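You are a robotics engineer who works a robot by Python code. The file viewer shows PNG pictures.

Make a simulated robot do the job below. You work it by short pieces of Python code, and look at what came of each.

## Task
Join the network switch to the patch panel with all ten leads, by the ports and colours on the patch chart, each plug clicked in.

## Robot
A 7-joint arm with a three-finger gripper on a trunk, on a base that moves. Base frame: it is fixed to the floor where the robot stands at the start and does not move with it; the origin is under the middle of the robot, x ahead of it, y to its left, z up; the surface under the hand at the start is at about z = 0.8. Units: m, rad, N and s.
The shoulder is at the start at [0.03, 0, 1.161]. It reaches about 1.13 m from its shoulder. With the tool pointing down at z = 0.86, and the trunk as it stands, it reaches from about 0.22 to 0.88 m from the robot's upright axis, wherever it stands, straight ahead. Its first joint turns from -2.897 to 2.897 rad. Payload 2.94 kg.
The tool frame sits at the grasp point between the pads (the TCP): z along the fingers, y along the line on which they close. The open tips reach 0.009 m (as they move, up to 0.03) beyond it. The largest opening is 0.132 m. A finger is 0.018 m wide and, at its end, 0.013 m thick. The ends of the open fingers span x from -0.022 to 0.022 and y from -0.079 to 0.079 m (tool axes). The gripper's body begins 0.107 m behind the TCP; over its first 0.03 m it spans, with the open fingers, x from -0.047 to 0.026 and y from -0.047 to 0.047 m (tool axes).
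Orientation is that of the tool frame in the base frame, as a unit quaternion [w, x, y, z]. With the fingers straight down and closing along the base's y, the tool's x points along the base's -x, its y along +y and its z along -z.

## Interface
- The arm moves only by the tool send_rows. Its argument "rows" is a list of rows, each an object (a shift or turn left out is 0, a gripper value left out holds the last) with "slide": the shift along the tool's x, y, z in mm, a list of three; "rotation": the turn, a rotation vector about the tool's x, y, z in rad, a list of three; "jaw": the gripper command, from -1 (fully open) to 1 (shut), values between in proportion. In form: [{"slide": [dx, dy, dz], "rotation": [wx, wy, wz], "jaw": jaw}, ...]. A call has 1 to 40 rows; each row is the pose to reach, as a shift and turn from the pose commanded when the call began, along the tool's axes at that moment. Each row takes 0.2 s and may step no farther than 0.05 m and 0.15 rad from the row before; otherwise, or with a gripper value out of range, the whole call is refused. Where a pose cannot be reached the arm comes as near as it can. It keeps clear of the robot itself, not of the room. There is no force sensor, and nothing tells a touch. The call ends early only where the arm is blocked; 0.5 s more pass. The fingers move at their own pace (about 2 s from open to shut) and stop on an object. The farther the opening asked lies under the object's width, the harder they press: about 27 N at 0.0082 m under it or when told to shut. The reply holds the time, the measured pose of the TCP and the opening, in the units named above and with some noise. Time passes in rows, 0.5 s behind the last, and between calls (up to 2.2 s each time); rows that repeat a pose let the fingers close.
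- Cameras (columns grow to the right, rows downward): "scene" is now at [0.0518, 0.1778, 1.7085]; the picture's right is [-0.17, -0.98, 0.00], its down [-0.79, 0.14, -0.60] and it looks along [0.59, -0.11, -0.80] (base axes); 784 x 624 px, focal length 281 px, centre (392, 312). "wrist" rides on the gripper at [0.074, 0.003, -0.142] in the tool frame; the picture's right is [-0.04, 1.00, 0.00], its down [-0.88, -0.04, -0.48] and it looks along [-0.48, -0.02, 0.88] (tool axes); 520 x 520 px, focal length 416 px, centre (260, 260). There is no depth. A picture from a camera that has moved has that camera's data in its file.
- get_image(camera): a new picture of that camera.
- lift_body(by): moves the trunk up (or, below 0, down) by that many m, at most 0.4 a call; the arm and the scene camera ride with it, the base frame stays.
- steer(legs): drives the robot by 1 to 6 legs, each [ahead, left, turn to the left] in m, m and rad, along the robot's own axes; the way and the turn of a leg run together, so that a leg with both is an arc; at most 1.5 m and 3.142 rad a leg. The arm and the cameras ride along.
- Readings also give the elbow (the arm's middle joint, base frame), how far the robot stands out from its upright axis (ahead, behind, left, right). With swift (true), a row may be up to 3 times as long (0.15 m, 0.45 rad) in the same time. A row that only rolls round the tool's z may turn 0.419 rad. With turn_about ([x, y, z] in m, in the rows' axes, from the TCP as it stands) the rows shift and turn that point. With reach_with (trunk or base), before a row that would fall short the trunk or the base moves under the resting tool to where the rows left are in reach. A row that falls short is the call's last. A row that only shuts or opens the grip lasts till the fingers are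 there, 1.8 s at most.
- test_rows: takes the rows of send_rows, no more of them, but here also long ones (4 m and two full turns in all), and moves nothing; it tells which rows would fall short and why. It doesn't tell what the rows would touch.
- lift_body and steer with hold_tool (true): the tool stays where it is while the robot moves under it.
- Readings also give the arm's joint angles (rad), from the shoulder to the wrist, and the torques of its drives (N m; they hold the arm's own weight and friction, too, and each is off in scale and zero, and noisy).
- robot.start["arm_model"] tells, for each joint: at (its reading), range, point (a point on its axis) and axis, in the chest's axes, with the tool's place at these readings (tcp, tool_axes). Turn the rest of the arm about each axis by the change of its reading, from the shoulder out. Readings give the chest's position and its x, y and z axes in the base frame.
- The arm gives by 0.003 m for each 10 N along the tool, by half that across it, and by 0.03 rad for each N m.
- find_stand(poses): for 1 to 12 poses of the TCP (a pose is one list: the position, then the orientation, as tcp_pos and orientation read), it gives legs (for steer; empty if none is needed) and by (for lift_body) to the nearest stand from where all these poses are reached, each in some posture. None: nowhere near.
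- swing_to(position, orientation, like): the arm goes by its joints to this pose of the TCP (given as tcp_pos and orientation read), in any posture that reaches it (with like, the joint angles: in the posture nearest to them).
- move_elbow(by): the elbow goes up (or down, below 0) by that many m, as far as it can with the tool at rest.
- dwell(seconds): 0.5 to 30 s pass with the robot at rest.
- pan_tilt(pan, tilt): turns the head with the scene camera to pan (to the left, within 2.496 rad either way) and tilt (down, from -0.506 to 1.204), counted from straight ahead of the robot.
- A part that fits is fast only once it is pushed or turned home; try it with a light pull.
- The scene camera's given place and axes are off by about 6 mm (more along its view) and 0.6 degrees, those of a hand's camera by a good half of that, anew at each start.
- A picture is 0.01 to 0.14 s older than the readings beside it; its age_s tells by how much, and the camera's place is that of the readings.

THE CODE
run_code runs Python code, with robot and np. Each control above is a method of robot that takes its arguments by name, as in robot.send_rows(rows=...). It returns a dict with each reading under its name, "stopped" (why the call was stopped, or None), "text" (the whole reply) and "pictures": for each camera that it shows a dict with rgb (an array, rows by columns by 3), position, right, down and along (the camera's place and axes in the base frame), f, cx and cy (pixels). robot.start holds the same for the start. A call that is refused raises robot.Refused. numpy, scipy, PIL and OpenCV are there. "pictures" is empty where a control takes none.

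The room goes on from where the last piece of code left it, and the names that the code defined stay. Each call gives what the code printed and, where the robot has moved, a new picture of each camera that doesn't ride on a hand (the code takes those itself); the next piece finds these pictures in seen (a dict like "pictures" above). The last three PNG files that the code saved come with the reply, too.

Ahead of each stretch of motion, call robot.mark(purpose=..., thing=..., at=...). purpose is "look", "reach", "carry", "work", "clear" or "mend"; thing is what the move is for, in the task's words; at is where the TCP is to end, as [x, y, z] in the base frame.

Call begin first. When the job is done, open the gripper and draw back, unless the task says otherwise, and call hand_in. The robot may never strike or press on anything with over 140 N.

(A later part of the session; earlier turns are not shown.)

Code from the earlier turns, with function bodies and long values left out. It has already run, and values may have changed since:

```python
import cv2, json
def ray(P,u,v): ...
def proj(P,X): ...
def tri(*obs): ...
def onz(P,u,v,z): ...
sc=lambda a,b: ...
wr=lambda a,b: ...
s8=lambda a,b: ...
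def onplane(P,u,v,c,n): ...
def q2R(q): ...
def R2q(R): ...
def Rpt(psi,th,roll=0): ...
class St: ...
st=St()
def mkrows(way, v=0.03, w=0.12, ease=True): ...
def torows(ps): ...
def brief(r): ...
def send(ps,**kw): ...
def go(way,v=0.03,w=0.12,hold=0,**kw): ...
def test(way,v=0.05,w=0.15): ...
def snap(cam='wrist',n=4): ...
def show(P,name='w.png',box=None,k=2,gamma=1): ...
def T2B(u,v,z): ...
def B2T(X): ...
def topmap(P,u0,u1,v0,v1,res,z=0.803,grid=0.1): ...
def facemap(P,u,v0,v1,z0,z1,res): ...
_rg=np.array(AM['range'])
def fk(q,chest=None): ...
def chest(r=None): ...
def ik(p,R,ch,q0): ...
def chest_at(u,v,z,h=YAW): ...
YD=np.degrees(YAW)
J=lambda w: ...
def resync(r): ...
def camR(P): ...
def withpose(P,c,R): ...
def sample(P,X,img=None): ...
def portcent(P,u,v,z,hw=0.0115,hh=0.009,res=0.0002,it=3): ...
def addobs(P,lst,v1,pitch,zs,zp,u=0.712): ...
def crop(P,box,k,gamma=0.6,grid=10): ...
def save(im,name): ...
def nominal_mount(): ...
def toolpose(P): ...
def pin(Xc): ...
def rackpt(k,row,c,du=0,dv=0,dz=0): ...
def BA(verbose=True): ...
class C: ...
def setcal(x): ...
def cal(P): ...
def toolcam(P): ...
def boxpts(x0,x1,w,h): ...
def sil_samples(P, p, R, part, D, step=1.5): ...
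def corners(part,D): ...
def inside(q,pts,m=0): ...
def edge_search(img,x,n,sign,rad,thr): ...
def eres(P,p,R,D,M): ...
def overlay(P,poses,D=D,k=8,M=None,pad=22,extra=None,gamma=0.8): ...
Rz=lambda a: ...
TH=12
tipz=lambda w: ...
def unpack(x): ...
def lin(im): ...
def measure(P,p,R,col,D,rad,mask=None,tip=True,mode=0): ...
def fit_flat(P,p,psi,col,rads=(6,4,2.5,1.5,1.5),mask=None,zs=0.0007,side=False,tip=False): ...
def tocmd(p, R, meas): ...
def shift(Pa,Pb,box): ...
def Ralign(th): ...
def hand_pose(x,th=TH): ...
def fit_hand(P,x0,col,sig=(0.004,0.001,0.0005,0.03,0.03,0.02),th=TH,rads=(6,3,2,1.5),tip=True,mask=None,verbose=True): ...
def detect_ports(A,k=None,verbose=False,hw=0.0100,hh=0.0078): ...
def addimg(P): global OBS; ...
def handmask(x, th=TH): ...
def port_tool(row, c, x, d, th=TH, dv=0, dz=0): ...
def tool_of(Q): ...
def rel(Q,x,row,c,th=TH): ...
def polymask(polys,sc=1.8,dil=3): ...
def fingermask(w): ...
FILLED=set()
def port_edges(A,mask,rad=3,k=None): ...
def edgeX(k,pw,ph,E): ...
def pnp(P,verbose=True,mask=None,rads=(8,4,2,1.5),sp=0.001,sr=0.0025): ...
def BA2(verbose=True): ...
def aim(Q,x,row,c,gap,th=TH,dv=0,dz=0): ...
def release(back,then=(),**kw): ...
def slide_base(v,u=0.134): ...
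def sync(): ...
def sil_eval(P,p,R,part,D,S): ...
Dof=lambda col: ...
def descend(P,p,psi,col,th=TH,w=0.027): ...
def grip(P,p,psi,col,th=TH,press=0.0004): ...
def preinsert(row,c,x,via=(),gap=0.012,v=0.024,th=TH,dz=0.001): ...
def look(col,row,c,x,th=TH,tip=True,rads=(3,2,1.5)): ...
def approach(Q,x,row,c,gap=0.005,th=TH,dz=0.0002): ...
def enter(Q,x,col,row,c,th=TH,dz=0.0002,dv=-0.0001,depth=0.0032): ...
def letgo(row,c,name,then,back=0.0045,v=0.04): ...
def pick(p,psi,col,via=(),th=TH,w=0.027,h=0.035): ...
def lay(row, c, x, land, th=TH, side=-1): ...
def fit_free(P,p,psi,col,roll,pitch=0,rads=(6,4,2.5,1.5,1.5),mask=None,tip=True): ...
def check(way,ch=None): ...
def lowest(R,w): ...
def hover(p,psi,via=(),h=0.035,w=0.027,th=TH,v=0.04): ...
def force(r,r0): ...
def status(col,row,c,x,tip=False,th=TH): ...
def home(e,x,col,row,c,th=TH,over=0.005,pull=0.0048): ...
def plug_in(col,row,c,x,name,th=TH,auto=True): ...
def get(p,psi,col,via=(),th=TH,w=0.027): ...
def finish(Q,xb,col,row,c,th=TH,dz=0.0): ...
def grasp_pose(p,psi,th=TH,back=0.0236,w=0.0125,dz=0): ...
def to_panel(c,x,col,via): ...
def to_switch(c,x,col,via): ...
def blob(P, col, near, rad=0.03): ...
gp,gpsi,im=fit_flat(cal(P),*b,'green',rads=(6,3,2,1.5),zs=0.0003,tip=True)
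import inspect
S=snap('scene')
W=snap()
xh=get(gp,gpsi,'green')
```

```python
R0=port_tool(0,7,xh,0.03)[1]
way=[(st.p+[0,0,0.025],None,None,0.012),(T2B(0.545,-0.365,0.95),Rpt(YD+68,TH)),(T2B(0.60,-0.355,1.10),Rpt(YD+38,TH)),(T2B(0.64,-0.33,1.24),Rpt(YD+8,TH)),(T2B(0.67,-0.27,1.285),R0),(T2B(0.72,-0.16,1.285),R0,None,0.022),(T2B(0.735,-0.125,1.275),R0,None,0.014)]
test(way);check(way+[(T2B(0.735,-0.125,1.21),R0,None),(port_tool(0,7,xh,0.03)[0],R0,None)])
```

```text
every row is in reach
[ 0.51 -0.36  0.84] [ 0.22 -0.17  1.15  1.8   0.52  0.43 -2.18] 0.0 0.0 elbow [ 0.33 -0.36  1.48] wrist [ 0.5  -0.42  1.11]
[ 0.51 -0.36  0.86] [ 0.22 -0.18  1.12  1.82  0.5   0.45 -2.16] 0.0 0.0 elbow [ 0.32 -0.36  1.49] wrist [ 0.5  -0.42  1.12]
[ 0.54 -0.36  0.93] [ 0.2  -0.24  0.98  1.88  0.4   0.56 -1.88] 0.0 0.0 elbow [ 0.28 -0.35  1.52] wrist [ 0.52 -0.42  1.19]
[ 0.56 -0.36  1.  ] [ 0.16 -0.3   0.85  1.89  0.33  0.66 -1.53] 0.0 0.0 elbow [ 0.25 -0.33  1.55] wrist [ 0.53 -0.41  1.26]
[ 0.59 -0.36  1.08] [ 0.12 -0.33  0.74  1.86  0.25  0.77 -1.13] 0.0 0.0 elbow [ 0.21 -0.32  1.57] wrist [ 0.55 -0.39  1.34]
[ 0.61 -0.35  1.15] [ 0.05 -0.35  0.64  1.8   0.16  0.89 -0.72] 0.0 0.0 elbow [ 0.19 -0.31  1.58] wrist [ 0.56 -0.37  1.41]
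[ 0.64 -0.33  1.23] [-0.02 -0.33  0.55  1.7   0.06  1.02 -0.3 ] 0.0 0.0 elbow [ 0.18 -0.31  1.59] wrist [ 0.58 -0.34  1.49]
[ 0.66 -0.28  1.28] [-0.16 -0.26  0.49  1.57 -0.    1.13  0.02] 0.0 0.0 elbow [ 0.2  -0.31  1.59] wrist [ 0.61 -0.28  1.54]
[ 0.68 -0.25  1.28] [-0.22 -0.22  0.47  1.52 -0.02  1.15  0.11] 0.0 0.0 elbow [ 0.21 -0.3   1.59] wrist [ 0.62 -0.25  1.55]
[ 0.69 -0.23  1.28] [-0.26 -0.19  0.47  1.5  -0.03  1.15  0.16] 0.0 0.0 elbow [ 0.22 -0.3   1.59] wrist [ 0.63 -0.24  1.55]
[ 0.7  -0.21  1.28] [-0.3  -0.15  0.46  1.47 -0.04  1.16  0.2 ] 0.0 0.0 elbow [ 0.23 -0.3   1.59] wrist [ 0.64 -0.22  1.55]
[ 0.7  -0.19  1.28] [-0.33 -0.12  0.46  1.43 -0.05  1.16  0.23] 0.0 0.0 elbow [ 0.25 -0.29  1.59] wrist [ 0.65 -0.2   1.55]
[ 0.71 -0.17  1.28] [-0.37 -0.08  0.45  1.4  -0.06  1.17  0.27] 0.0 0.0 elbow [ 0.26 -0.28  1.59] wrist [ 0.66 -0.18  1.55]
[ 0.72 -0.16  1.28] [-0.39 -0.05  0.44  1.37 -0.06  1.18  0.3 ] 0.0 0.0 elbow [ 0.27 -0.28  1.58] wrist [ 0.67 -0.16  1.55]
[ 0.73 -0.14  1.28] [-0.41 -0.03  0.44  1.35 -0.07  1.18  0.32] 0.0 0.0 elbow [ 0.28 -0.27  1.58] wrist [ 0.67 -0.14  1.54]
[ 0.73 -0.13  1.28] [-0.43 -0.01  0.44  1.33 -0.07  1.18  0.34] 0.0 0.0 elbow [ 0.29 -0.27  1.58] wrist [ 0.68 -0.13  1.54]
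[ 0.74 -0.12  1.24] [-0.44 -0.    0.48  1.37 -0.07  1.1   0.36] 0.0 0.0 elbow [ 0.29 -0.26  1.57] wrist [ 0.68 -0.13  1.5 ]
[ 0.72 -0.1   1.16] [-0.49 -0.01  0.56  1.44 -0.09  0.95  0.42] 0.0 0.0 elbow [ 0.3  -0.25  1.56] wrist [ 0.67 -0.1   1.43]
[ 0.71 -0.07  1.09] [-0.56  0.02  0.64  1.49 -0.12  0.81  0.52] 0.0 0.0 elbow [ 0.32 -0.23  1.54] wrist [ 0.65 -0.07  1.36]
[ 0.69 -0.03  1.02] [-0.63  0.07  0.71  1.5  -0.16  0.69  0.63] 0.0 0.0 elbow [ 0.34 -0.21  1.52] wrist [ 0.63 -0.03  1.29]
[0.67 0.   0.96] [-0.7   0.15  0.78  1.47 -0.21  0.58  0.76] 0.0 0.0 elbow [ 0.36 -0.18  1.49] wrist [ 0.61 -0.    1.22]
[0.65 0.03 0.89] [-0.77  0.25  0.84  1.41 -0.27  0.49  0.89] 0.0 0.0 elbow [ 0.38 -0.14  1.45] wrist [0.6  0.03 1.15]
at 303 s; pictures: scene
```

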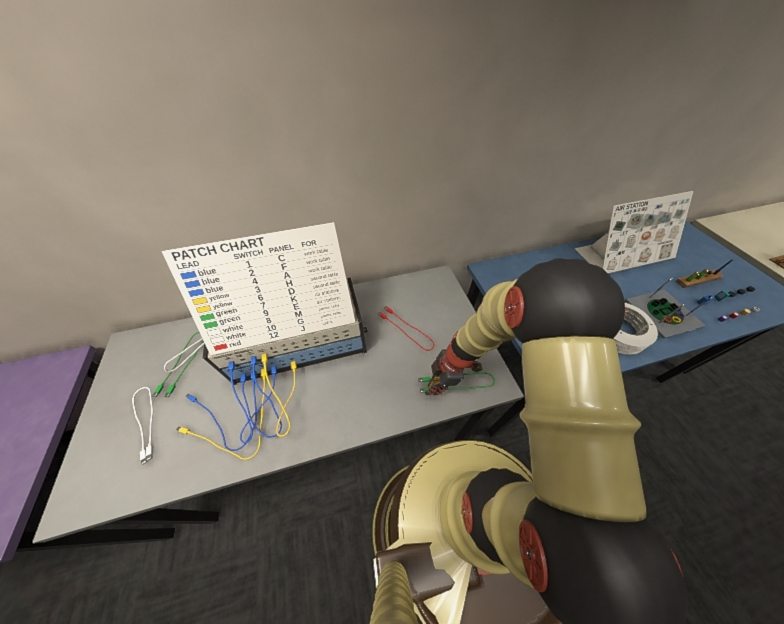

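```python
robot.mark(purpose='carry',thing='green lead',at=port_tool(0,7,xh,0.02)[0].tolist())
r=go(way,v=0.03,w=0.12);sync()
S=snap('scene');W=snap()
save(np.hstack([cv2.resize(S['rgb'][180:500,200:520],(780,780),interpolation=cv2.INTER_CUBIC),cv2.resize(W['rgb'],(780,780))]),'a.png')
```

```text
t 309.6 tcp [0.7436, -0.0507, 1.2725] err mm [-0.2  0.3 -2.5] rot [ 0.001 -0.    -0.004] grip 0.0139 stop None
at 310 s; pictures: scene, a.png
```

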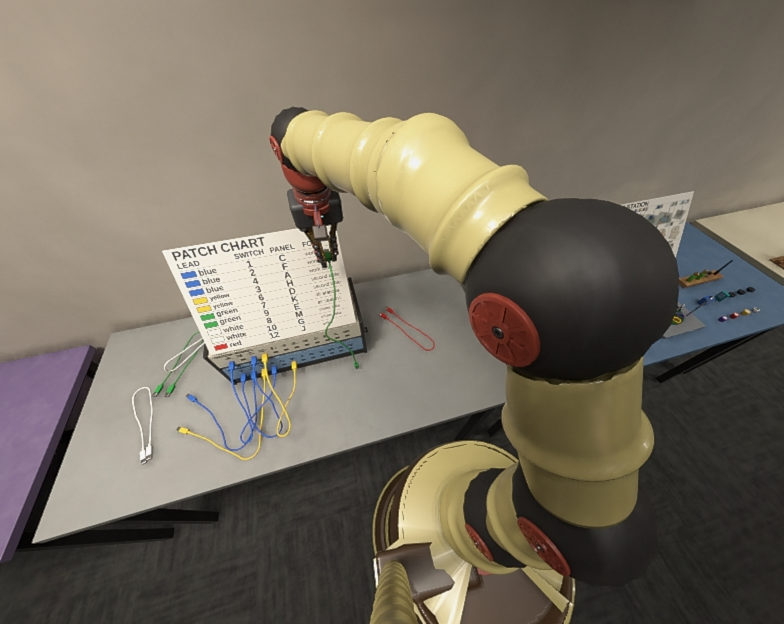

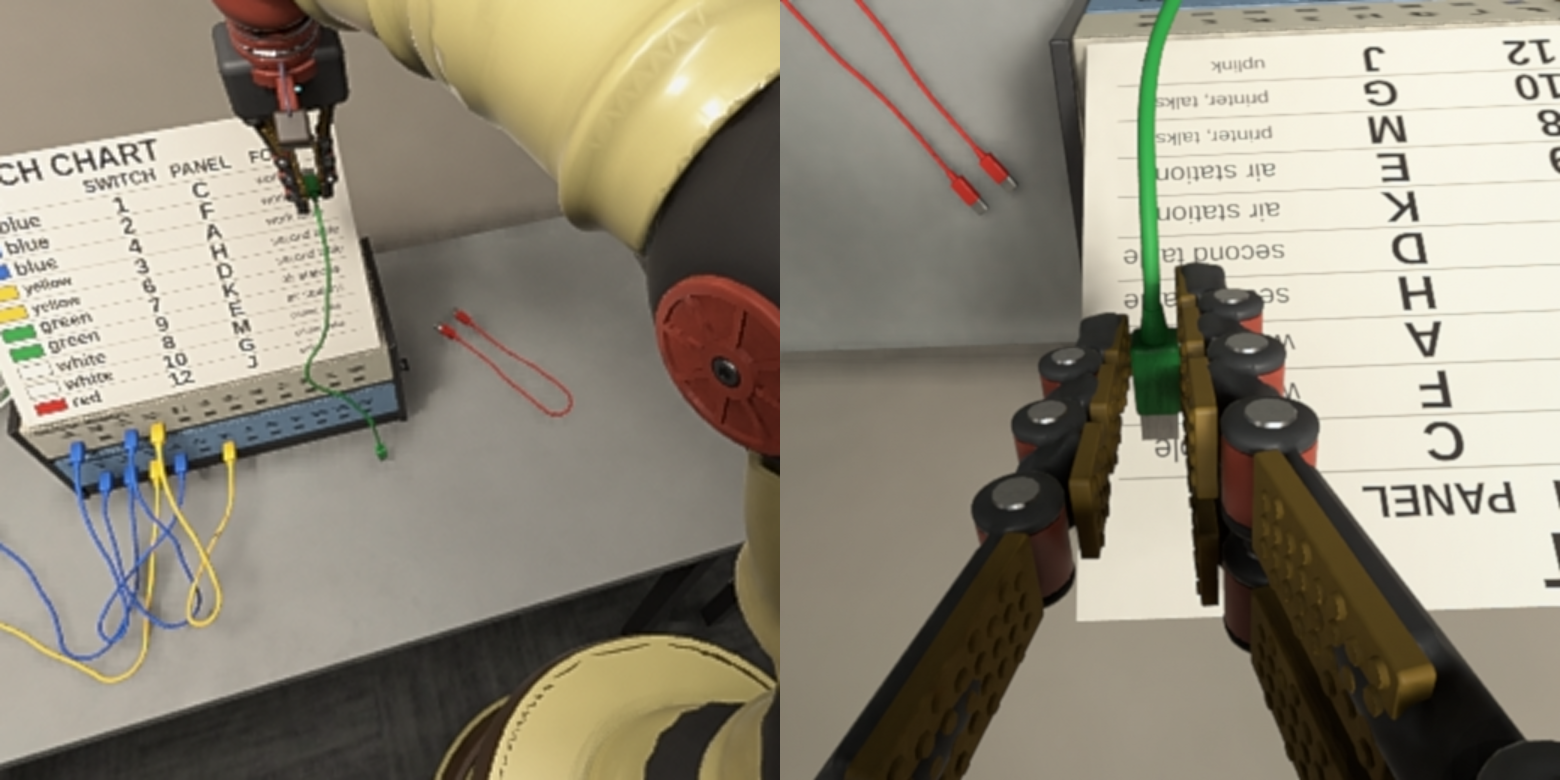

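```python
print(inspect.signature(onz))
A=cal(S)
for z in (0.84,0.86,0.88,0.9): print(z,B2T(onz(A,(356.5,366),z)).round(3))
```

```text
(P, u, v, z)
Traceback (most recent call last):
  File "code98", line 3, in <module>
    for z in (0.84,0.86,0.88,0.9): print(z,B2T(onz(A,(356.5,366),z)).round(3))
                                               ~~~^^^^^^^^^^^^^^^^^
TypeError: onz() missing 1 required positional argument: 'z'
at 310 s; pictures: none, as the robot has not moved
```

```python
for z in (0.84,0.86,0.88,0.9): print(z,B2T(onz(A,356.5,366,z)).round(3))
```

```text
0.84 [ 1.08  -0.012  0.84 ]
0.86 [ 1.061 -0.015  0.86 ]
0.88 [ 1.043 -0.019  0.88 ]
0.9 [ 1.024 -0.022  0.9  ]
at 310 s; pictures: none, as the robot has not moved
```

```python
for z in (0.84,0.86,0.88,0.9): print(z,B2T(onz(S,356.5,366,z)).round(3))
print(proj(S,T2B(0.7108,-0.181,0.80)),proj(S,rackpt(C.k,0,6,-0.013)))
```

```text
0.84 [ 0.647 -0.134  0.84 ]
0.86 [ 0.637 -0.134  0.86 ]
0.88 [ 0.627 -0.134  0.88 ]
0.9 [ 0.617 -0.134  0.9  ]
[366.60376088 352.51209484] [293.60019774 365.11039048]
at 310 s; pictures: none, as the robot has not moved
```

```python
r=lay(0,7,xh,(0.745,-0.158))
S=snap('scene');W=snap()
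save(np.hstack([cv2.resize(S['rgb'][230:500,180:450],(780,780),interpolation=cv2.INTER_CUBIC),cv2.resize(W['rgb'],(780,780))]),'a.png')
```

```text
t 314.6 tcp [0.6417, 0.099, 0.9518] err mm [ 0.2 -0.2  1.4] rot [ 0.001 -0.    -0.004] grip 0.0139 stop None
at 315 s; pictures: scene, a.png
```

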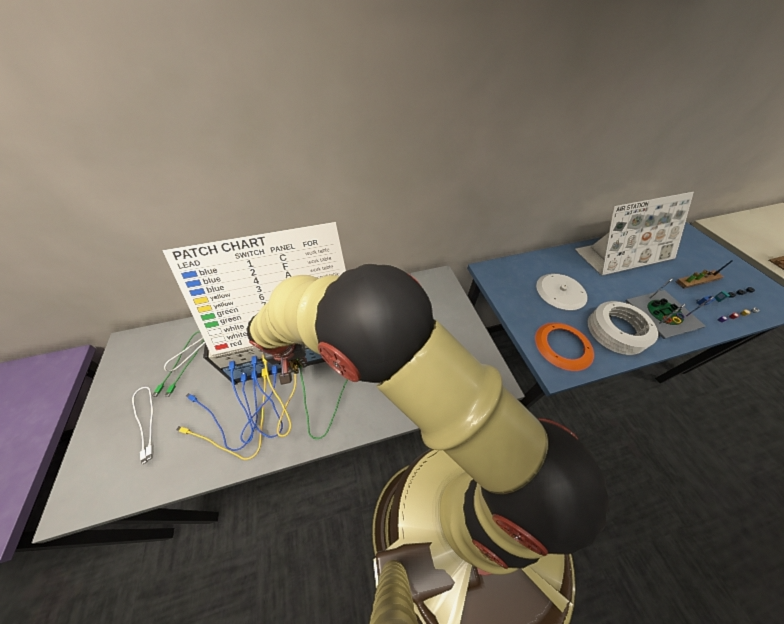

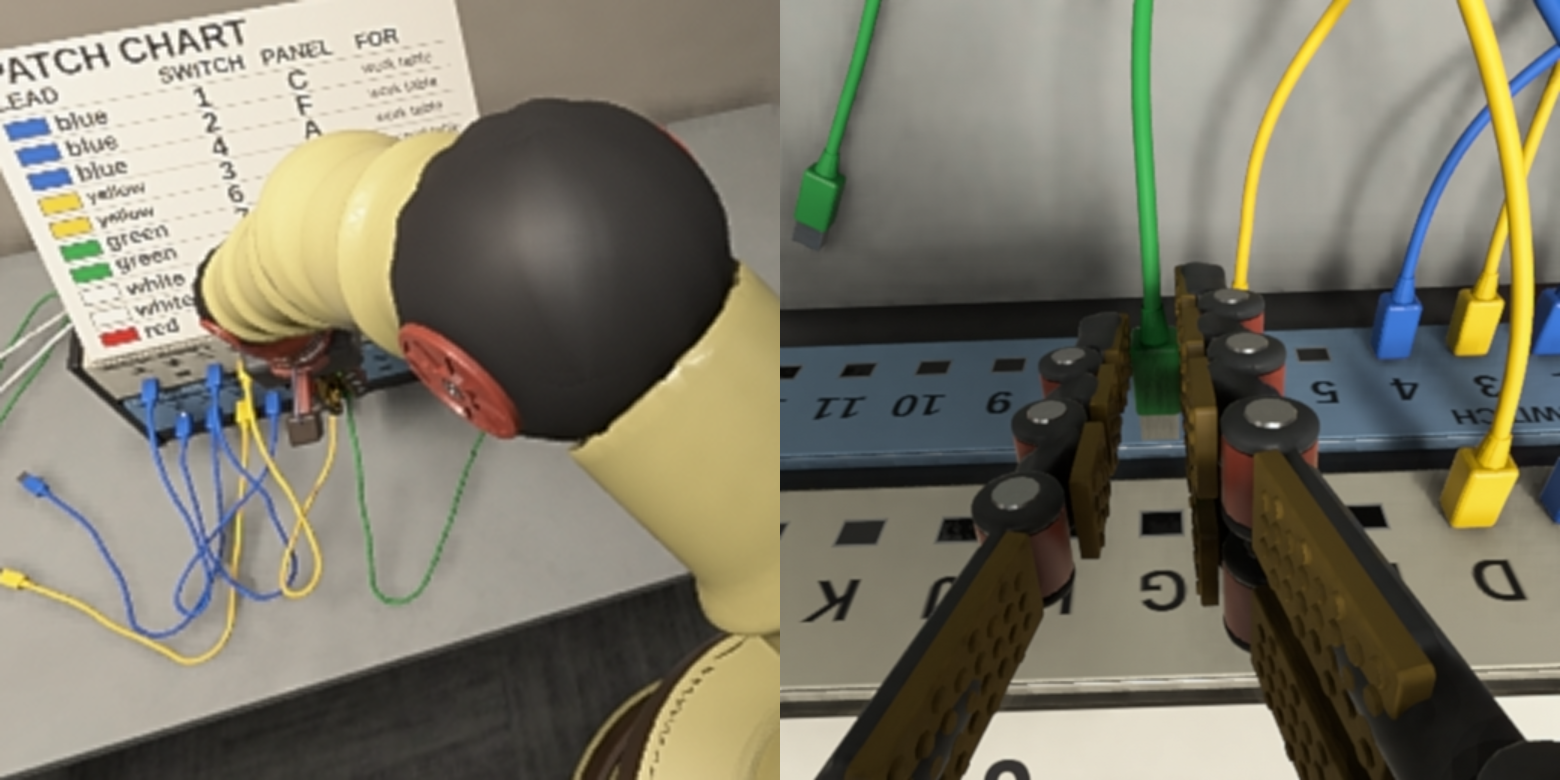

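```python
ok,Q,xh=plug_in('green',0,7,xh,'green plug into switch port 7')
```

```text
pnp [(0, 5), (0, 9), (0, 10), (0, 11), (0, 12), (1, 5), (1, 7), (1, 9), (1, 10)] n 210 / 214 corr [0.9 0.4 0.1 1.  1.7 1.4] rms 0.23
hand fit mm [ 29.18  -0.   -26.68] yaw,pitch,roll deg [-0.7 -0.5  0. ] rms 0.29 n 105
tip rel. port (in,left,up) mm [-21.73   0.63  66.45] yaw,pitch,roll [ 0.1 -0.3  0.2]
t 316.0 tcp [0.6594, 0.1007, 0.8846] err mm [ 0.8  0.7 -1.3] rot [-0.005 -0.     0.003] grip 0.0139 stop None
pnp [(0, 5), (0, 7), (0, 9), (0, 10), (0, 11), (1, 7), (1, 8), (1, 9)] n 157 / 157 corr [-0.2  0.5  0.5  0.1 -0.6 -0.2] rms 0.35
hand fit mm [ 29.12  -0.28 -26.69] yaw,pitch,roll deg [-1.4  0.7 -0. ] rms 0.22 n 99
tip rel. port (in,left,up) mm [-5.26 -0.68 -0.15] yaw,pitch,roll [-0.6  0.9 -0.4]
t 317.1 tcp [0.6658, 0.101, 0.8843] err mm [-1.5 -0.5 -1.7] rot [-0.005  0.002  0.003] grip 0.0139 stop None
tip rel. port (in,left,up) mm [ 2.83 -0.21 -0.58] yaw,pitch,roll [-1.   0.9 -0.4]
   in+up 2.25 unslipped [ 2.18  0.2  -0.42] s 29.77 force N [3.6 0.3 0.6]
t 318.3 tcp [0.6755, 0.1019, 0.8861] err mm [-4.4 -0.8  0.1] rot [-0.01   0.01   0.005] grip 0.0139 stop None
tip rel. port (in,left,up) mm [11.71 -0.52 -0.52] yaw,pitch,roll [-1.2  1.3 -0.6]
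   in+up 11.19 unslipped [10.94 -0.04 -0.28] s 29.89 force N [15.7 -1.  -3.1]
t 319.2 tcp [0.6738, 0.1036, 0.8863] err mm [3.6 1.8 0.3] rot [-0.007 -0.008  0.003] grip 0.0139 stop None
tip rel. port (in,left,up) mm [11.35 -0.54 -0.35] yaw,pitch,roll [-1.4  0.4 -0.4]
   in+up 11.01 unslipped [10.82 -0.01 -0.3 ] s 29.65 force N [-9.2  3.   2.5]
HELD
at 319 s; pictures: scene, a.png
```

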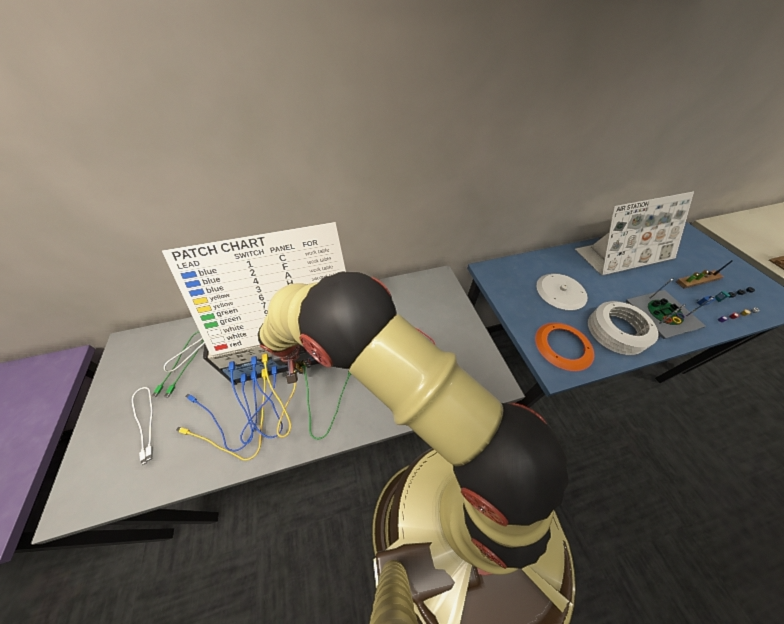

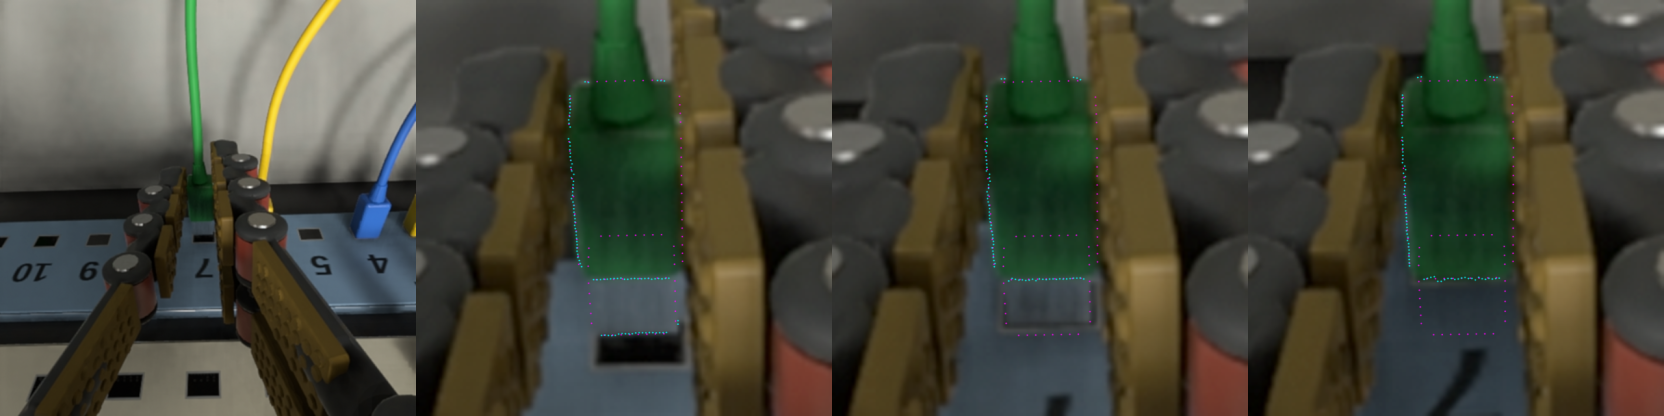

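```python
am=robot.start['arm_model']
for j in am['joints'] if 'joints' in am else am: print(j)
print(st.r['joint angles'])
S=snap('scene');save(topmap(S,0.38,1.08,-0.4,0.76,0.0009),'a.png')
```

```text
at
range
point
axis
slides
tcp
tool_axes
[-0.742, 0.321, 0.735, 1.436, -0.276, 0.492, 0.866]
at 319 s; pictures: a.png
```

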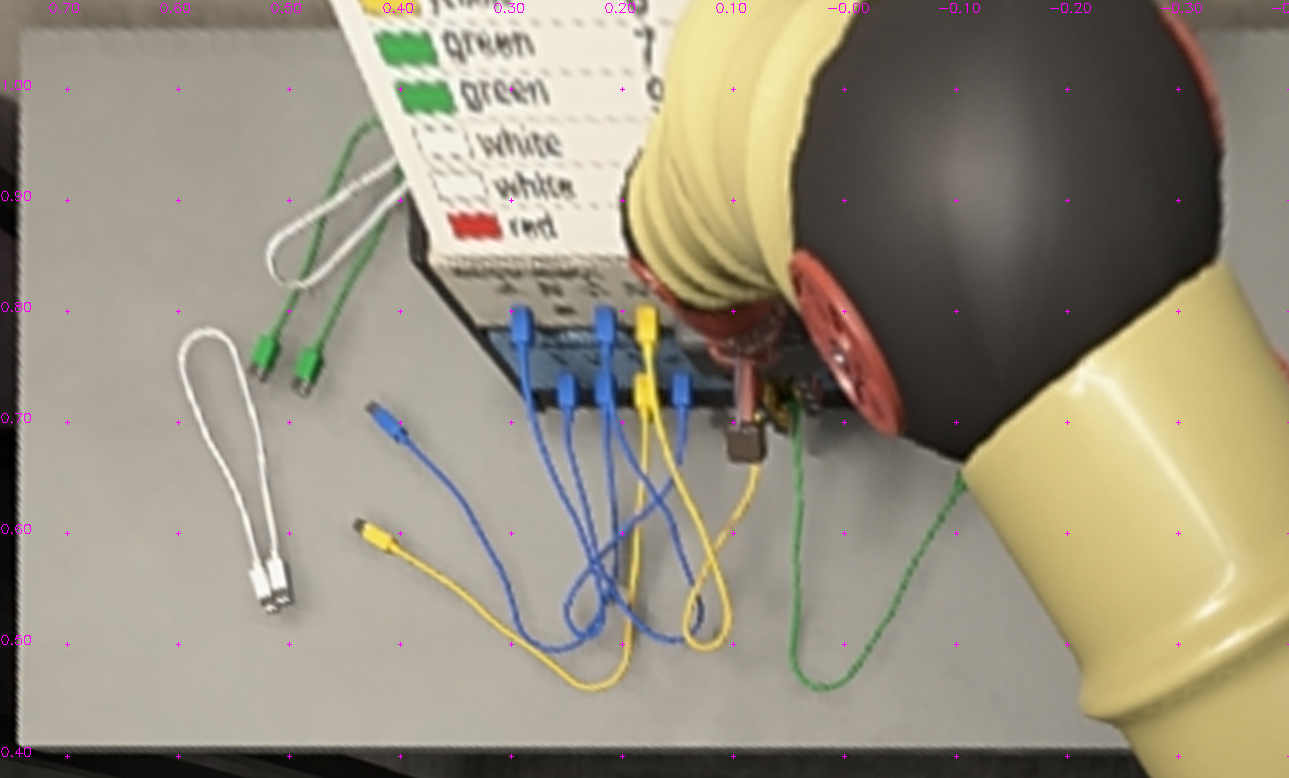

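```python
print(_rg)
def chest_at(v,u=0.134,dz=0):
    p,R=chest();x,y,h=st.r['robot x, y, heading'];return p+T2B(u,v,0)-[x,y,0]+[0,0,dz],R
def trail(ch,way,q=None,p0=None,R0=None,full=False):
    q=np.array(st.r['joint angles']) if q is None else q
    sv=(st.p,st.R)
    if p0 is not None: st.p,st.R=p0,R0
    rows=mkrows(way,0.06,0.25);st.p,st.R=sv;em=0
    for p,R,j in rows:
        q,e,er,pts=ik(p,R,ch,q);em=max(em,e,er*0.2)
        if full: print(B2T(p).round(2),q.round(2),round(e,4),round(er,3),'elbow',B2T(pts[3]).round(2),'wrist',B2T(pts[5]).round(2))
    return q,em,pts
for vb in (0.06,0.2,0.35,0.5):
    ch=chest_at(vb);print('base',vb)
    q0=np.array([-0.3,-0.2,0.6,1.8,0,0.7,0.2])
    for name,(u,v,h) in dict(blue=(0.70,0.415,42),Wb=(1.01,0.34,-40),Ga=(0.745,0.487,160),Ga2=(0.745,0.53,160),Wa=(0.55,0.505,-165)).items():
        g,Rg=grasp_pose(T2B(u,v,0.806),h+YD)
        q,em,pts=trail(ch,[(T2B(0.65,vb,1.05),Rpt(YD,12),None),(0.5*(T2B(0.65,vb,1.05)+g+[0,0,0.2]),Rpt(YD+h/2,12),None),(g+[0,0,0.15],Rg,None),(g,Rg,None)],q=q0,p0=T2B(0.64,vb,1.05),R0=Rpt(YD,12))
        print('  ',name,q.round(2),round(em,4),'elbow',B2T(pts[3]).round(2),'wrist',B2T(pts[5]).round(2))
```

```text
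[[-2.86234  2.86234]
 [-1.46608  2.05949]
 [-0.45379  1.65806]
 [ 0.03491  2.56563]
 [-2.86234  2.86234]
 [-2.00713  2.00713]
 [-3.00197  3.00197]]
base 0.06
   blue [-0.67  0.39  0.77  1.43  0.1   0.34 -0.26] 0.0 elbow [0.43 0.22 1.43] wrist [0.64 0.36 1.09]
   Wb [-0.51  1.35  0.13  0.44 -0.2   1.14  1.19] 0.0 elbow [0.58 0.23 1.2 ] wrist [0.94 0.39 1.09]
   Ga [-0.65  0.94  0.44  0.8   0.19  1.09 -2.34] 0.0 elbow [0.52 0.27 1.3 ] wrist [0.82 0.46 1.09]
   Ga2 [-0.7   1.03  0.38  0.71  0.19  1.15 -2.29] 0.0 elbow [0.52 0.29 1.28] wrist [0.82 0.5  1.09]
   Wa [-0.8   0.97 -0.18  1.86  0.55  0.6   3.  ] 0.0716 elbow [0.45 0.3  1.42] wrist [0.63 0.45 1.08]
base 0.2
   blue [-0.43  0.24  0.89  1.55  0.3   0.28 -0.68] 0.0 elbow [0.43 0.29 1.44] wrist [0.64 0.36 1.09]
   Wb [-0.35  1.08  0.33  0.69 -0.21  0.92  1.07] 0.0 elbow [0.58 0.3  1.27] wrist [0.94 0.39 1.09]
   Ga [-0.48  0.74  0.58  1.    0.17  0.98 -2.52] 0.0 elbow [0.52 0.34 1.35] wrist [0.82 0.46 1.09]
   Ga2 [-0.53  0.79  0.55  0.95  0.18  1.01 -2.47] 0.0 elbow [0.52 0.36 1.34] wrist [0.82 0.5  1.09]
   Wa [-0.64  0.88 -0.18  2.05  0.4   0.55  3.  ] 0.0477 elbow [0.47 0.38 1.46] wrist [0.63 0.48 1.09]
base 0.35
   blue [-0.12  0.15  0.98  1.57  0.46  0.32 -1.13] 0.0 elbow [0.42 0.35 1.45] wrist [0.64 0.36 1.09]
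   Wb [-0.16  0.99  0.39  0.79 -0.19  0.83  0.88] 0.0 elbow [0.58 0.37 1.29] wrist [0.94 0.39 1.09]
   Ga [-0.27  0.63  0.66  1.12  0.13  0.92 -2.71] 0.0 elbow [0.52 0.41 1.37] wrist [0.82 0.46 1.09]
   Ga2 [-0.33  0.65  0.64  1.09  0.15  0.93 -2.66] 0.0 elbow [0.52 0.43 1.37] wrist [0.82 0.5  1.09]
   Wa [-0.43  0.82 -0.18  2.2   0.19  0.5   3.  ] 0.0232 elbow [0.48 0.45 1.48] wrist [0.63 0.5  1.09]
base 0.5
   blue [ 0.19  0.19  0.96  1.52  0.48  0.4  -1.45] 0.0 elbow [0.42 0.42 1.44] wrist [0.64 0.36 1.09]
   Wb [ 0.03  1.01  0.38  0.77 -0.15  0.81  0.66] 0.0 elbow [0.58 0.44 1.29] wrist [0.94 0.39 1.09]
   Ga [-0.04  0.61  0.67  1.14  0.08  0.92 -2.91] 0.0 elbow [0.52 0.48 1.38] wrist [0.82 0.46 1.09]
   Ga2 [-0.11  0.6   0.68  1.14  0.09  0.92 -2.85] 0.0 elbow [0.52 0.5  1.38] wrist [0.82 0.5  1.09]
   Wa [-0.17  0.16  0.94  1.61 -0.06  0.63  3.  ] 0.0 elbow [0.42 0.51 1.45] wrist [0.63 0.53 1.09]
at 319 s; pictures: none, as the robot has not moved
```

```python
r=letgo(0,7,'green plug in switch port 7',[(T2B(0.652,0.035,0.99),None,None),(T2B(0.635,0.035,1.04),Rpt(YD+10,TH),J(0.027))],back=0.0032)
robot.mark(purpose='reach',thing='blue lead',at=grasp_pose(T2B(0.70,0.415,0.806),42+YD)[0].tolist())
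r=slide_base(0.06);print(r['robot x, y, heading'],r['stopped'],B2T(st.p))
S=snap('scene');W=snap()
save(topmap(S,0.38,1.08,-0.4,0.76,0.0009),'a.png');save(W['rgb'],'b.png')
```

```text
t 320.7 tcp [0.6737, 0.1028, 0.8845] err mm [ 0.3  0.7 -1.5] rot [-0.005  0.002  0.003] grip 0.0199 stop None
t 322.4 tcp [0.6263, 0.0983, 1.0402] err mm [-2.   0.1  0.2] rot [-0.006 -0.006 -0.001] grip 0.0269 stop None
tcp T [0.6352 0.3986 1.0393] base [0.1243, 0.0726, -0.004] chest [0.1313, 0.0763, 1.1675] [0.489, 0.295, 0.444, 0.272] stop None
[0.1243, 0.0726, -0.004] None [0.63516484 0.39858057 1.0393    ]
at 325 s; pictures: scene, a.png, b.png
```

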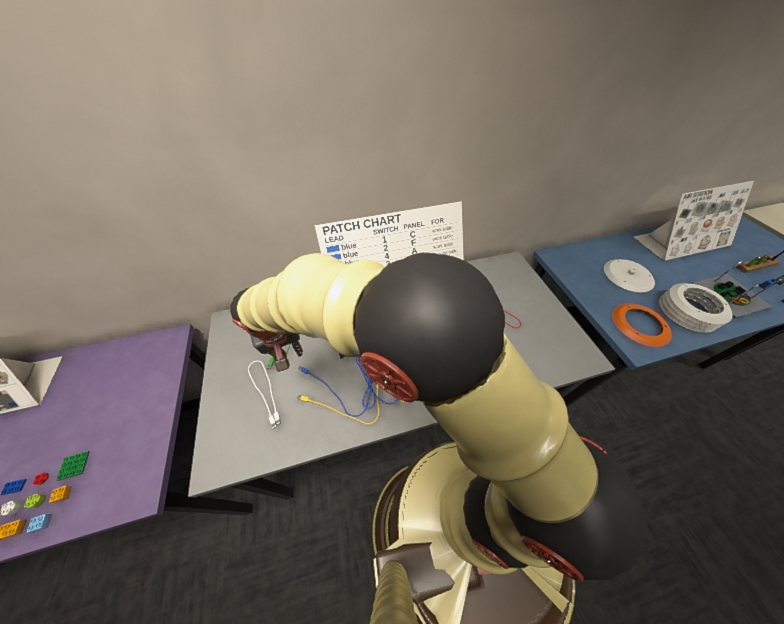

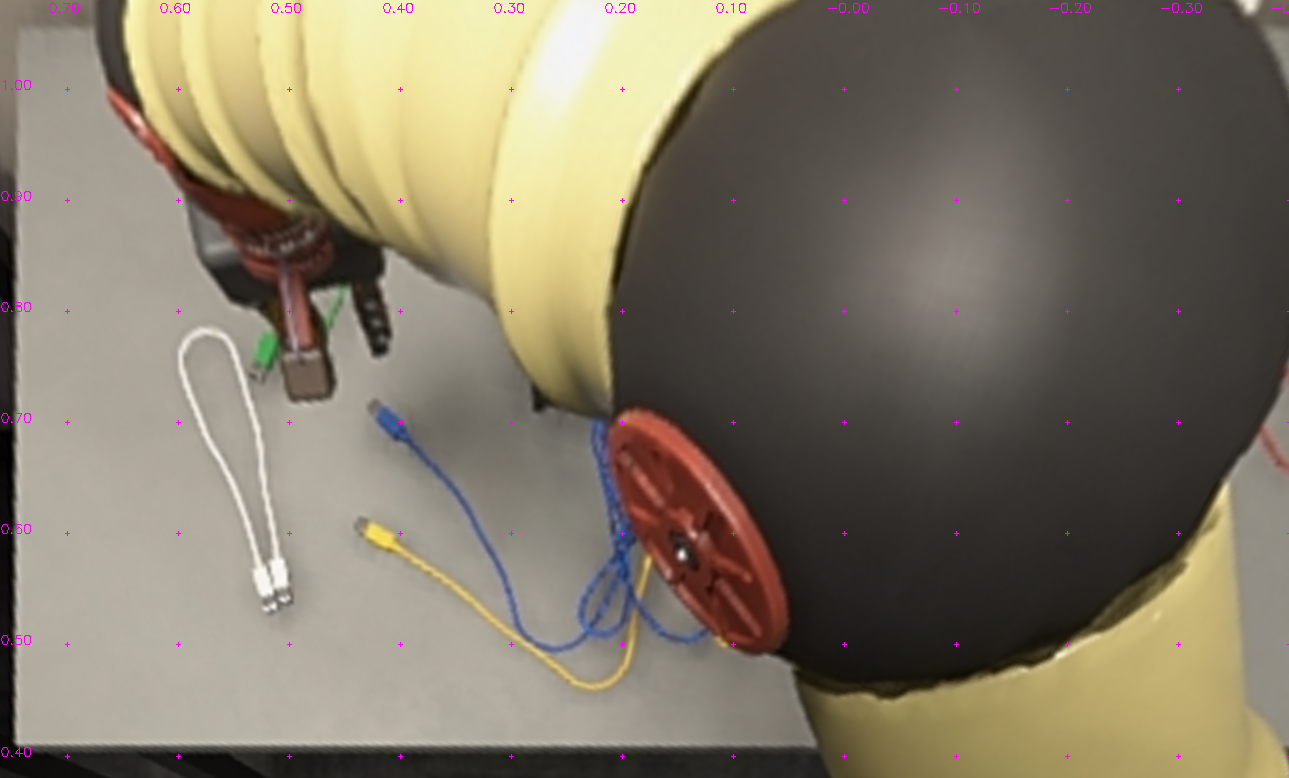

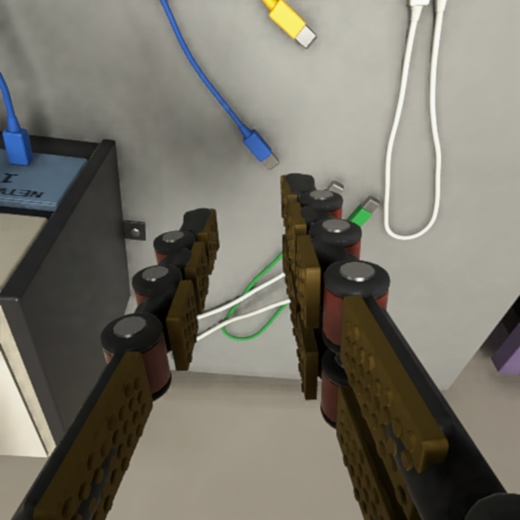

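```python
gp,gpsi=blob(W,'blue',T2B(0.70,0.41,0.806));print(B2T(gp),gpsi-YD)
gp,gpsi,im=fit_flat(cal(W),gp,gpsi,'blue',rads=(4,3,2,1.5),zs=0.0003,tip=True)
pf,af,imf=fit_free(cal(W),gp,gpsi,'blue',0,rads=(2,1.5))
pf,af,imf2=fit_free(cal(W),gp,gpsi,'blue',90,rads=(2,1.5))
save(np.hstack([im,imf,imf2]),'a.png')
```

```text
[0.70568057 0.41684326 0.806     ] 44.39785800719848
flat fit T [0.7083 0.4186 0.806 ] psiT 44.2 rms 0.4 n 84
free fit T [0.7076 0.4185 0.8075] psiT,pitch,roll [44.9 -1.9 -7.4] rms 0.21 n 81
free fit T [0.7065 0.4182 0.8094] psiT,pitch,roll [45.2 -3.3 98. ] rms 0.29 n 80
at 325 s; pictures: a.png
```

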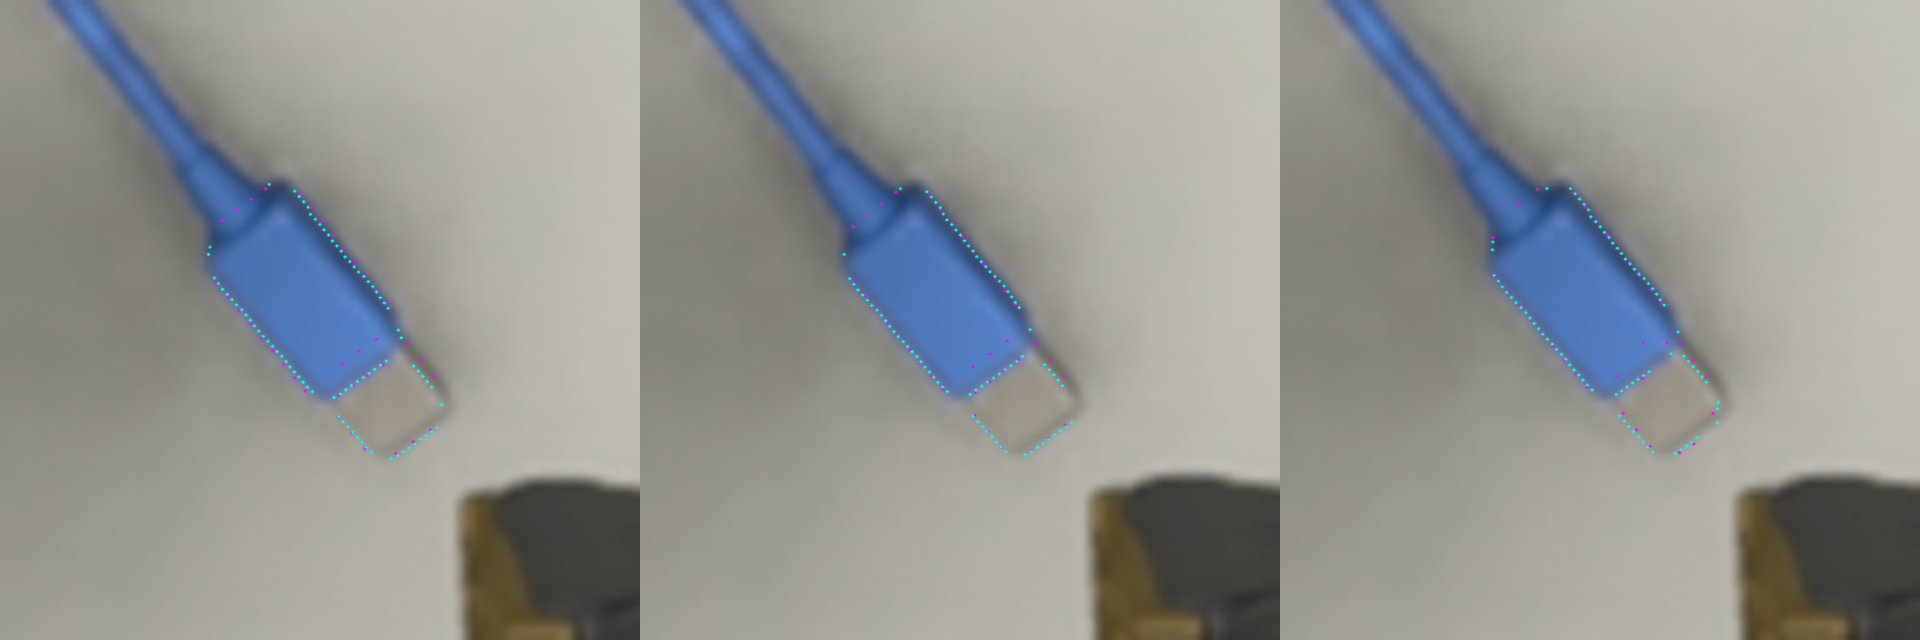

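```python
xh=get(gp,gpsi,'blue');print(xh)
```

```text
t 327.3 tcp [0.6443, 0.4645, 0.866] err mm [ 0.2 -0.2 -0.9] rot [-0.003  0.     0.003] grip 0.0269 stop None
flat fit T [0.7088 0.4188 0.806 ] psiT 45.4 rms 0.25 n 145
free fit T [0.7086 0.4187 0.806 ] psiT,pitch,roll [45.3  1.8 -0.8] rms 0.23 n 145
t 328.6 tcp [0.6443, 0.4614, 0.8359] err mm [-1.2 -2.9  1.2] rot [ 0.001  0.001 -0.004] grip 0.0269 stop None
flat fit T [0.7078 0.4179 0.8061] psiT 45.4 rms 0.35 n 159
to go (fwd,left,up) mm [ 1.2  0.9 -4.3] t6 -0.58 -0.61
t 330.2 tcp [0.6462, 0.4655, 0.8325] err mm [ 0.7 -0.3  2.3] rot [-0.    -0.001  0.001] grip 0.0139 stop None
h by readings -26.22 contact -26.53 t6 -0.55 t4 -8.98 -8.99
hand fit mm [ 27.47   0.02 -26.52] yaw,pitch,roll deg [-0.2  0.1 -0. ] rms 0.36 n 111
[ 0.02746701  0.00001539 -0.02652254 -0.00424262  0.00239308 -0.00043532]
at 330 s; pictures: scene, b.png
```

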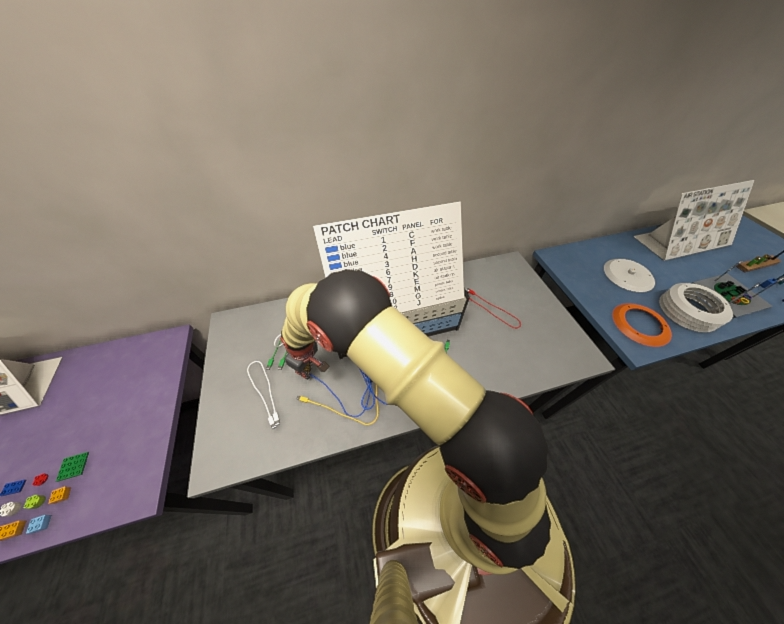

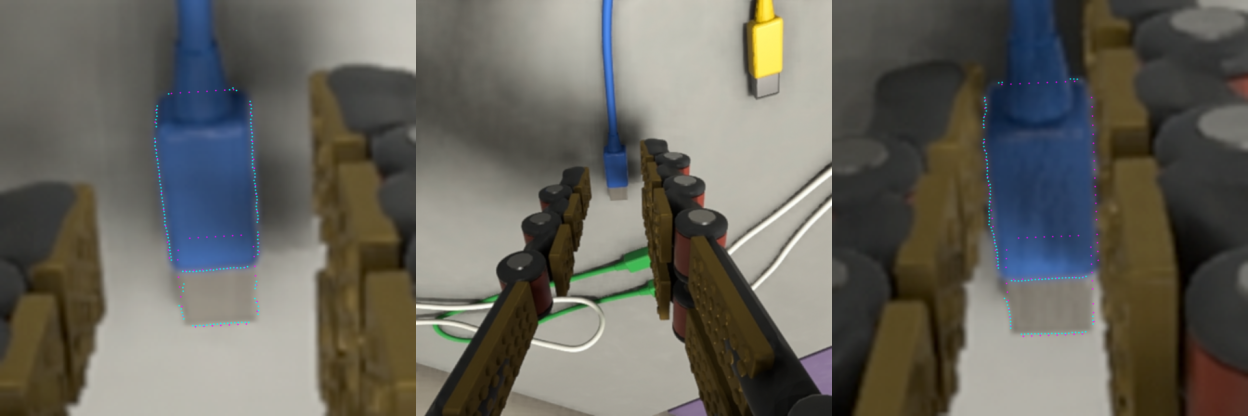

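```python
to_panel(6,xh,'blue',[(T2B(0.665,0.385,0.95),Rpt(YD+32,TH)),(T2B(0.642,0.31,1.02),Rpt(YD+16,TH)),(T2B(0.638,0.16,1.028),Rpt(YD+2,TH))])
S=snap('scene');W=snap()
save(np.hstack([cv2.resize(S['rgb'][230:500,250:520],(780,780),interpolation=cv2.INTER_CUBIC),cv2.resize(W['rgb'],(780,780))]),'a.png')
```

```text
t 335.3 tcp [0.641, 0.1301, 1.0043] err mm [-0.8 -1.6 -1. ] rot [-0.001 -0.001  0.004] grip 0.0139 stop None
at 335 s; pictures: scene, a.png
```

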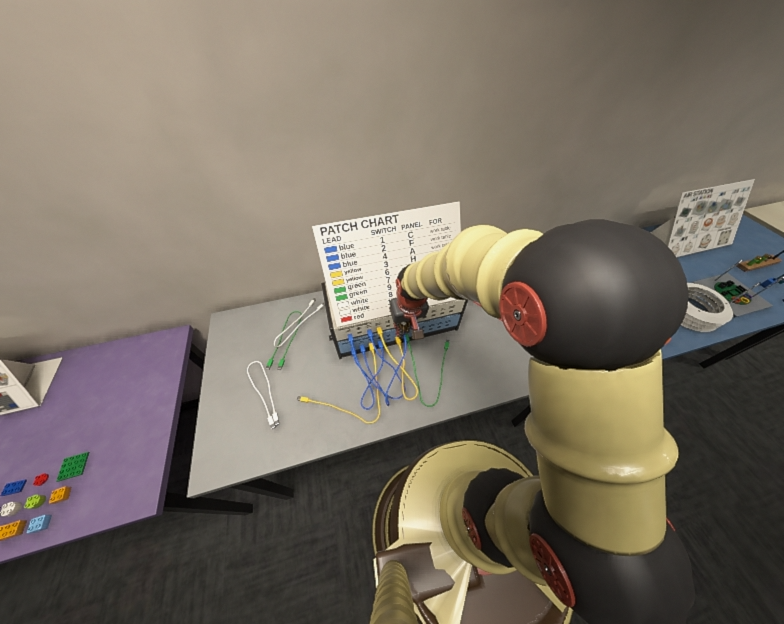

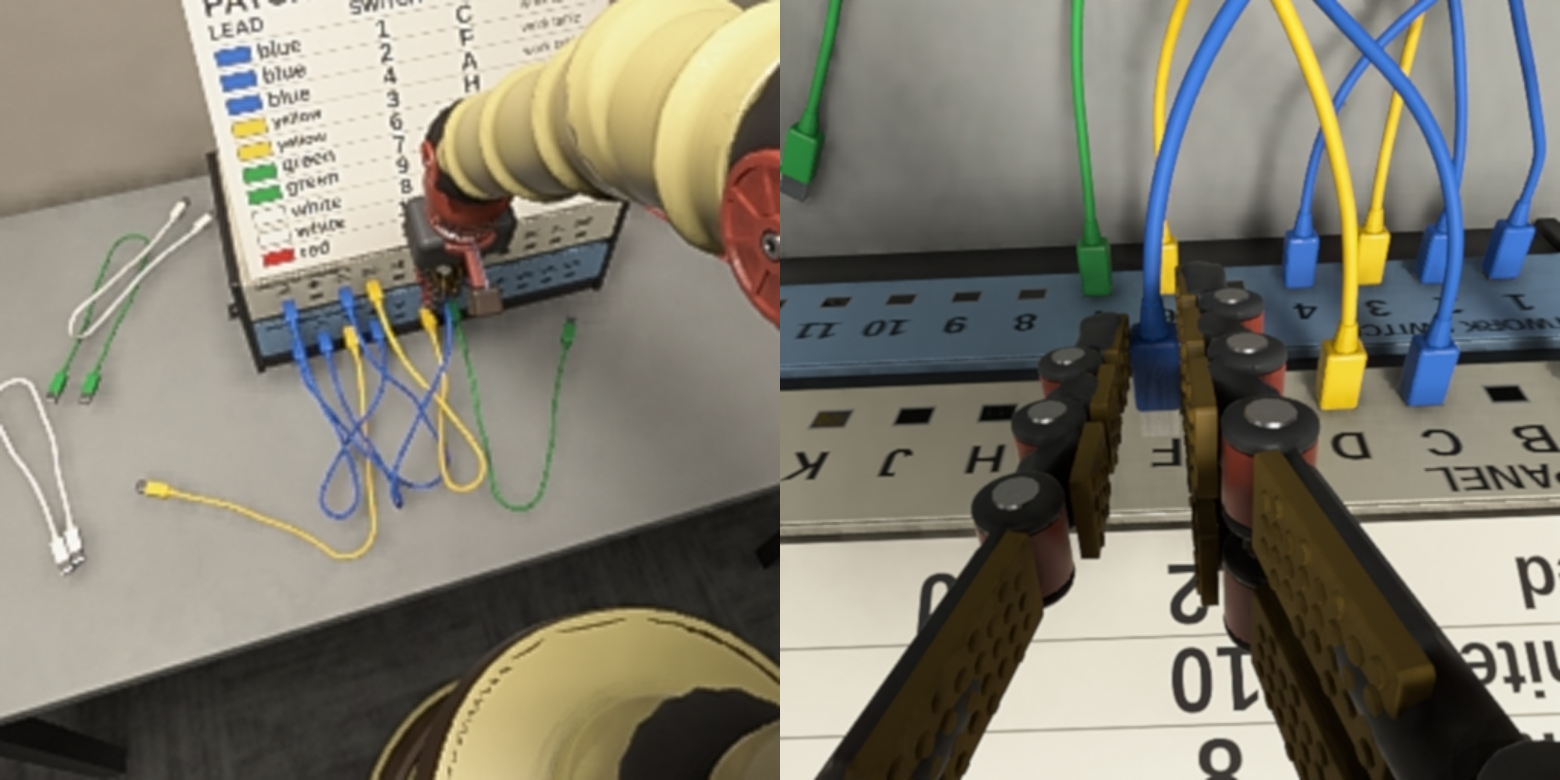

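```python
ok,Q,xh=plug_in('blue',1,6,xh,'blue plug into panel port F')
```

```text
pnp [(0, 5), (0, 8), (0, 9), (0, 10), (0, 11), (1, 2), (1, 8), (1, 9), (1, 10)] n 222 / 222 corr [ 0.7  0.7 -0.3  0.1  1.2 -2.1] rms 0.24
hand fit mm [ 27.1    0.25 -26.53] yaw,pitch,roll deg [ 0.2  0.2 -0. ] rms 0.34 n 113
tip rel. port (in,left,up) mm [-21.62  -0.4   34.09] yaw,pitch,roll [ 0.6  0.1 -0. ]
t 337.5 tcp [0.6567, 0.1338, 0.9709] err mm [-0.7  1.5  0.4] rot [ 0.    -0.001 -0.   ] grip 0.0139 stop None
pnp [(0, 5), (0, 8), (0, 9), (0, 10), (0, 11), (1, 2), (1, 6), (1, 8), (1, 9), (1, 10)] n 177 / 177 corr [ 0.3 -0.1  0.1  0.5  1.2  0.1] rms 0.24
hand fit mm [ 27.29  -0.23 -26.51] yaw,pitch,roll deg [-1.   0.3 -0. ] rms 0.4 n 109
tip rel. port (in,left,up) mm [-5.38 -0.51  0.43] yaw,pitch,roll [-1.1  0.2 -0. ]
t 338.7 tcp [0.6648, 0.1338, 0.9708] err mm [-1.5  0.2  0.5] rot [-0.002  0.007 -0.002] grip 0.0139 stop None
tip rel. port (in,left,up) mm [ 2.19 -0.04  0.47] yaw,pitch,roll [-1.   0.5 -0.1]
   in+up 2.66 unslipped [1.87 0.11 0.56] s 27.61 force N [4.1 0.6 0.6]
t 339.9 tcp [0.6732, 0.134, 0.9713] err mm [-6.4 -0.9  1. ] rot [ 0.002  0.017 -0.004] grip 0.0139 stop None
tip rel. port (in,left,up) mm [11.58 -0.2   0.43] yaw,pitch,roll [-1.6  1.   0.2]
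   in+up 12.01 unslipped [11.12  0.17  0.62] s 27.76 force N [16.7  2.1 -3.1]
t 340.7 tcp [0.6727, 0.134, 0.9708] err mm [2.9 0.1 0.5] rot [ 0.001 -0.001 -0.004] grip 0.0139 stop None
tip rel. port (in,left,up) mm [11.48 -0.05  0.64] yaw,pitch,roll [-1.4 -0.1  0.1]
   in+up 12.12 unslipped [10.96  0.28  0.61] s 27.81 force N [-3.6  3.1  2.1]
CHECK
at 341 s; pictures: scene, a.png
```

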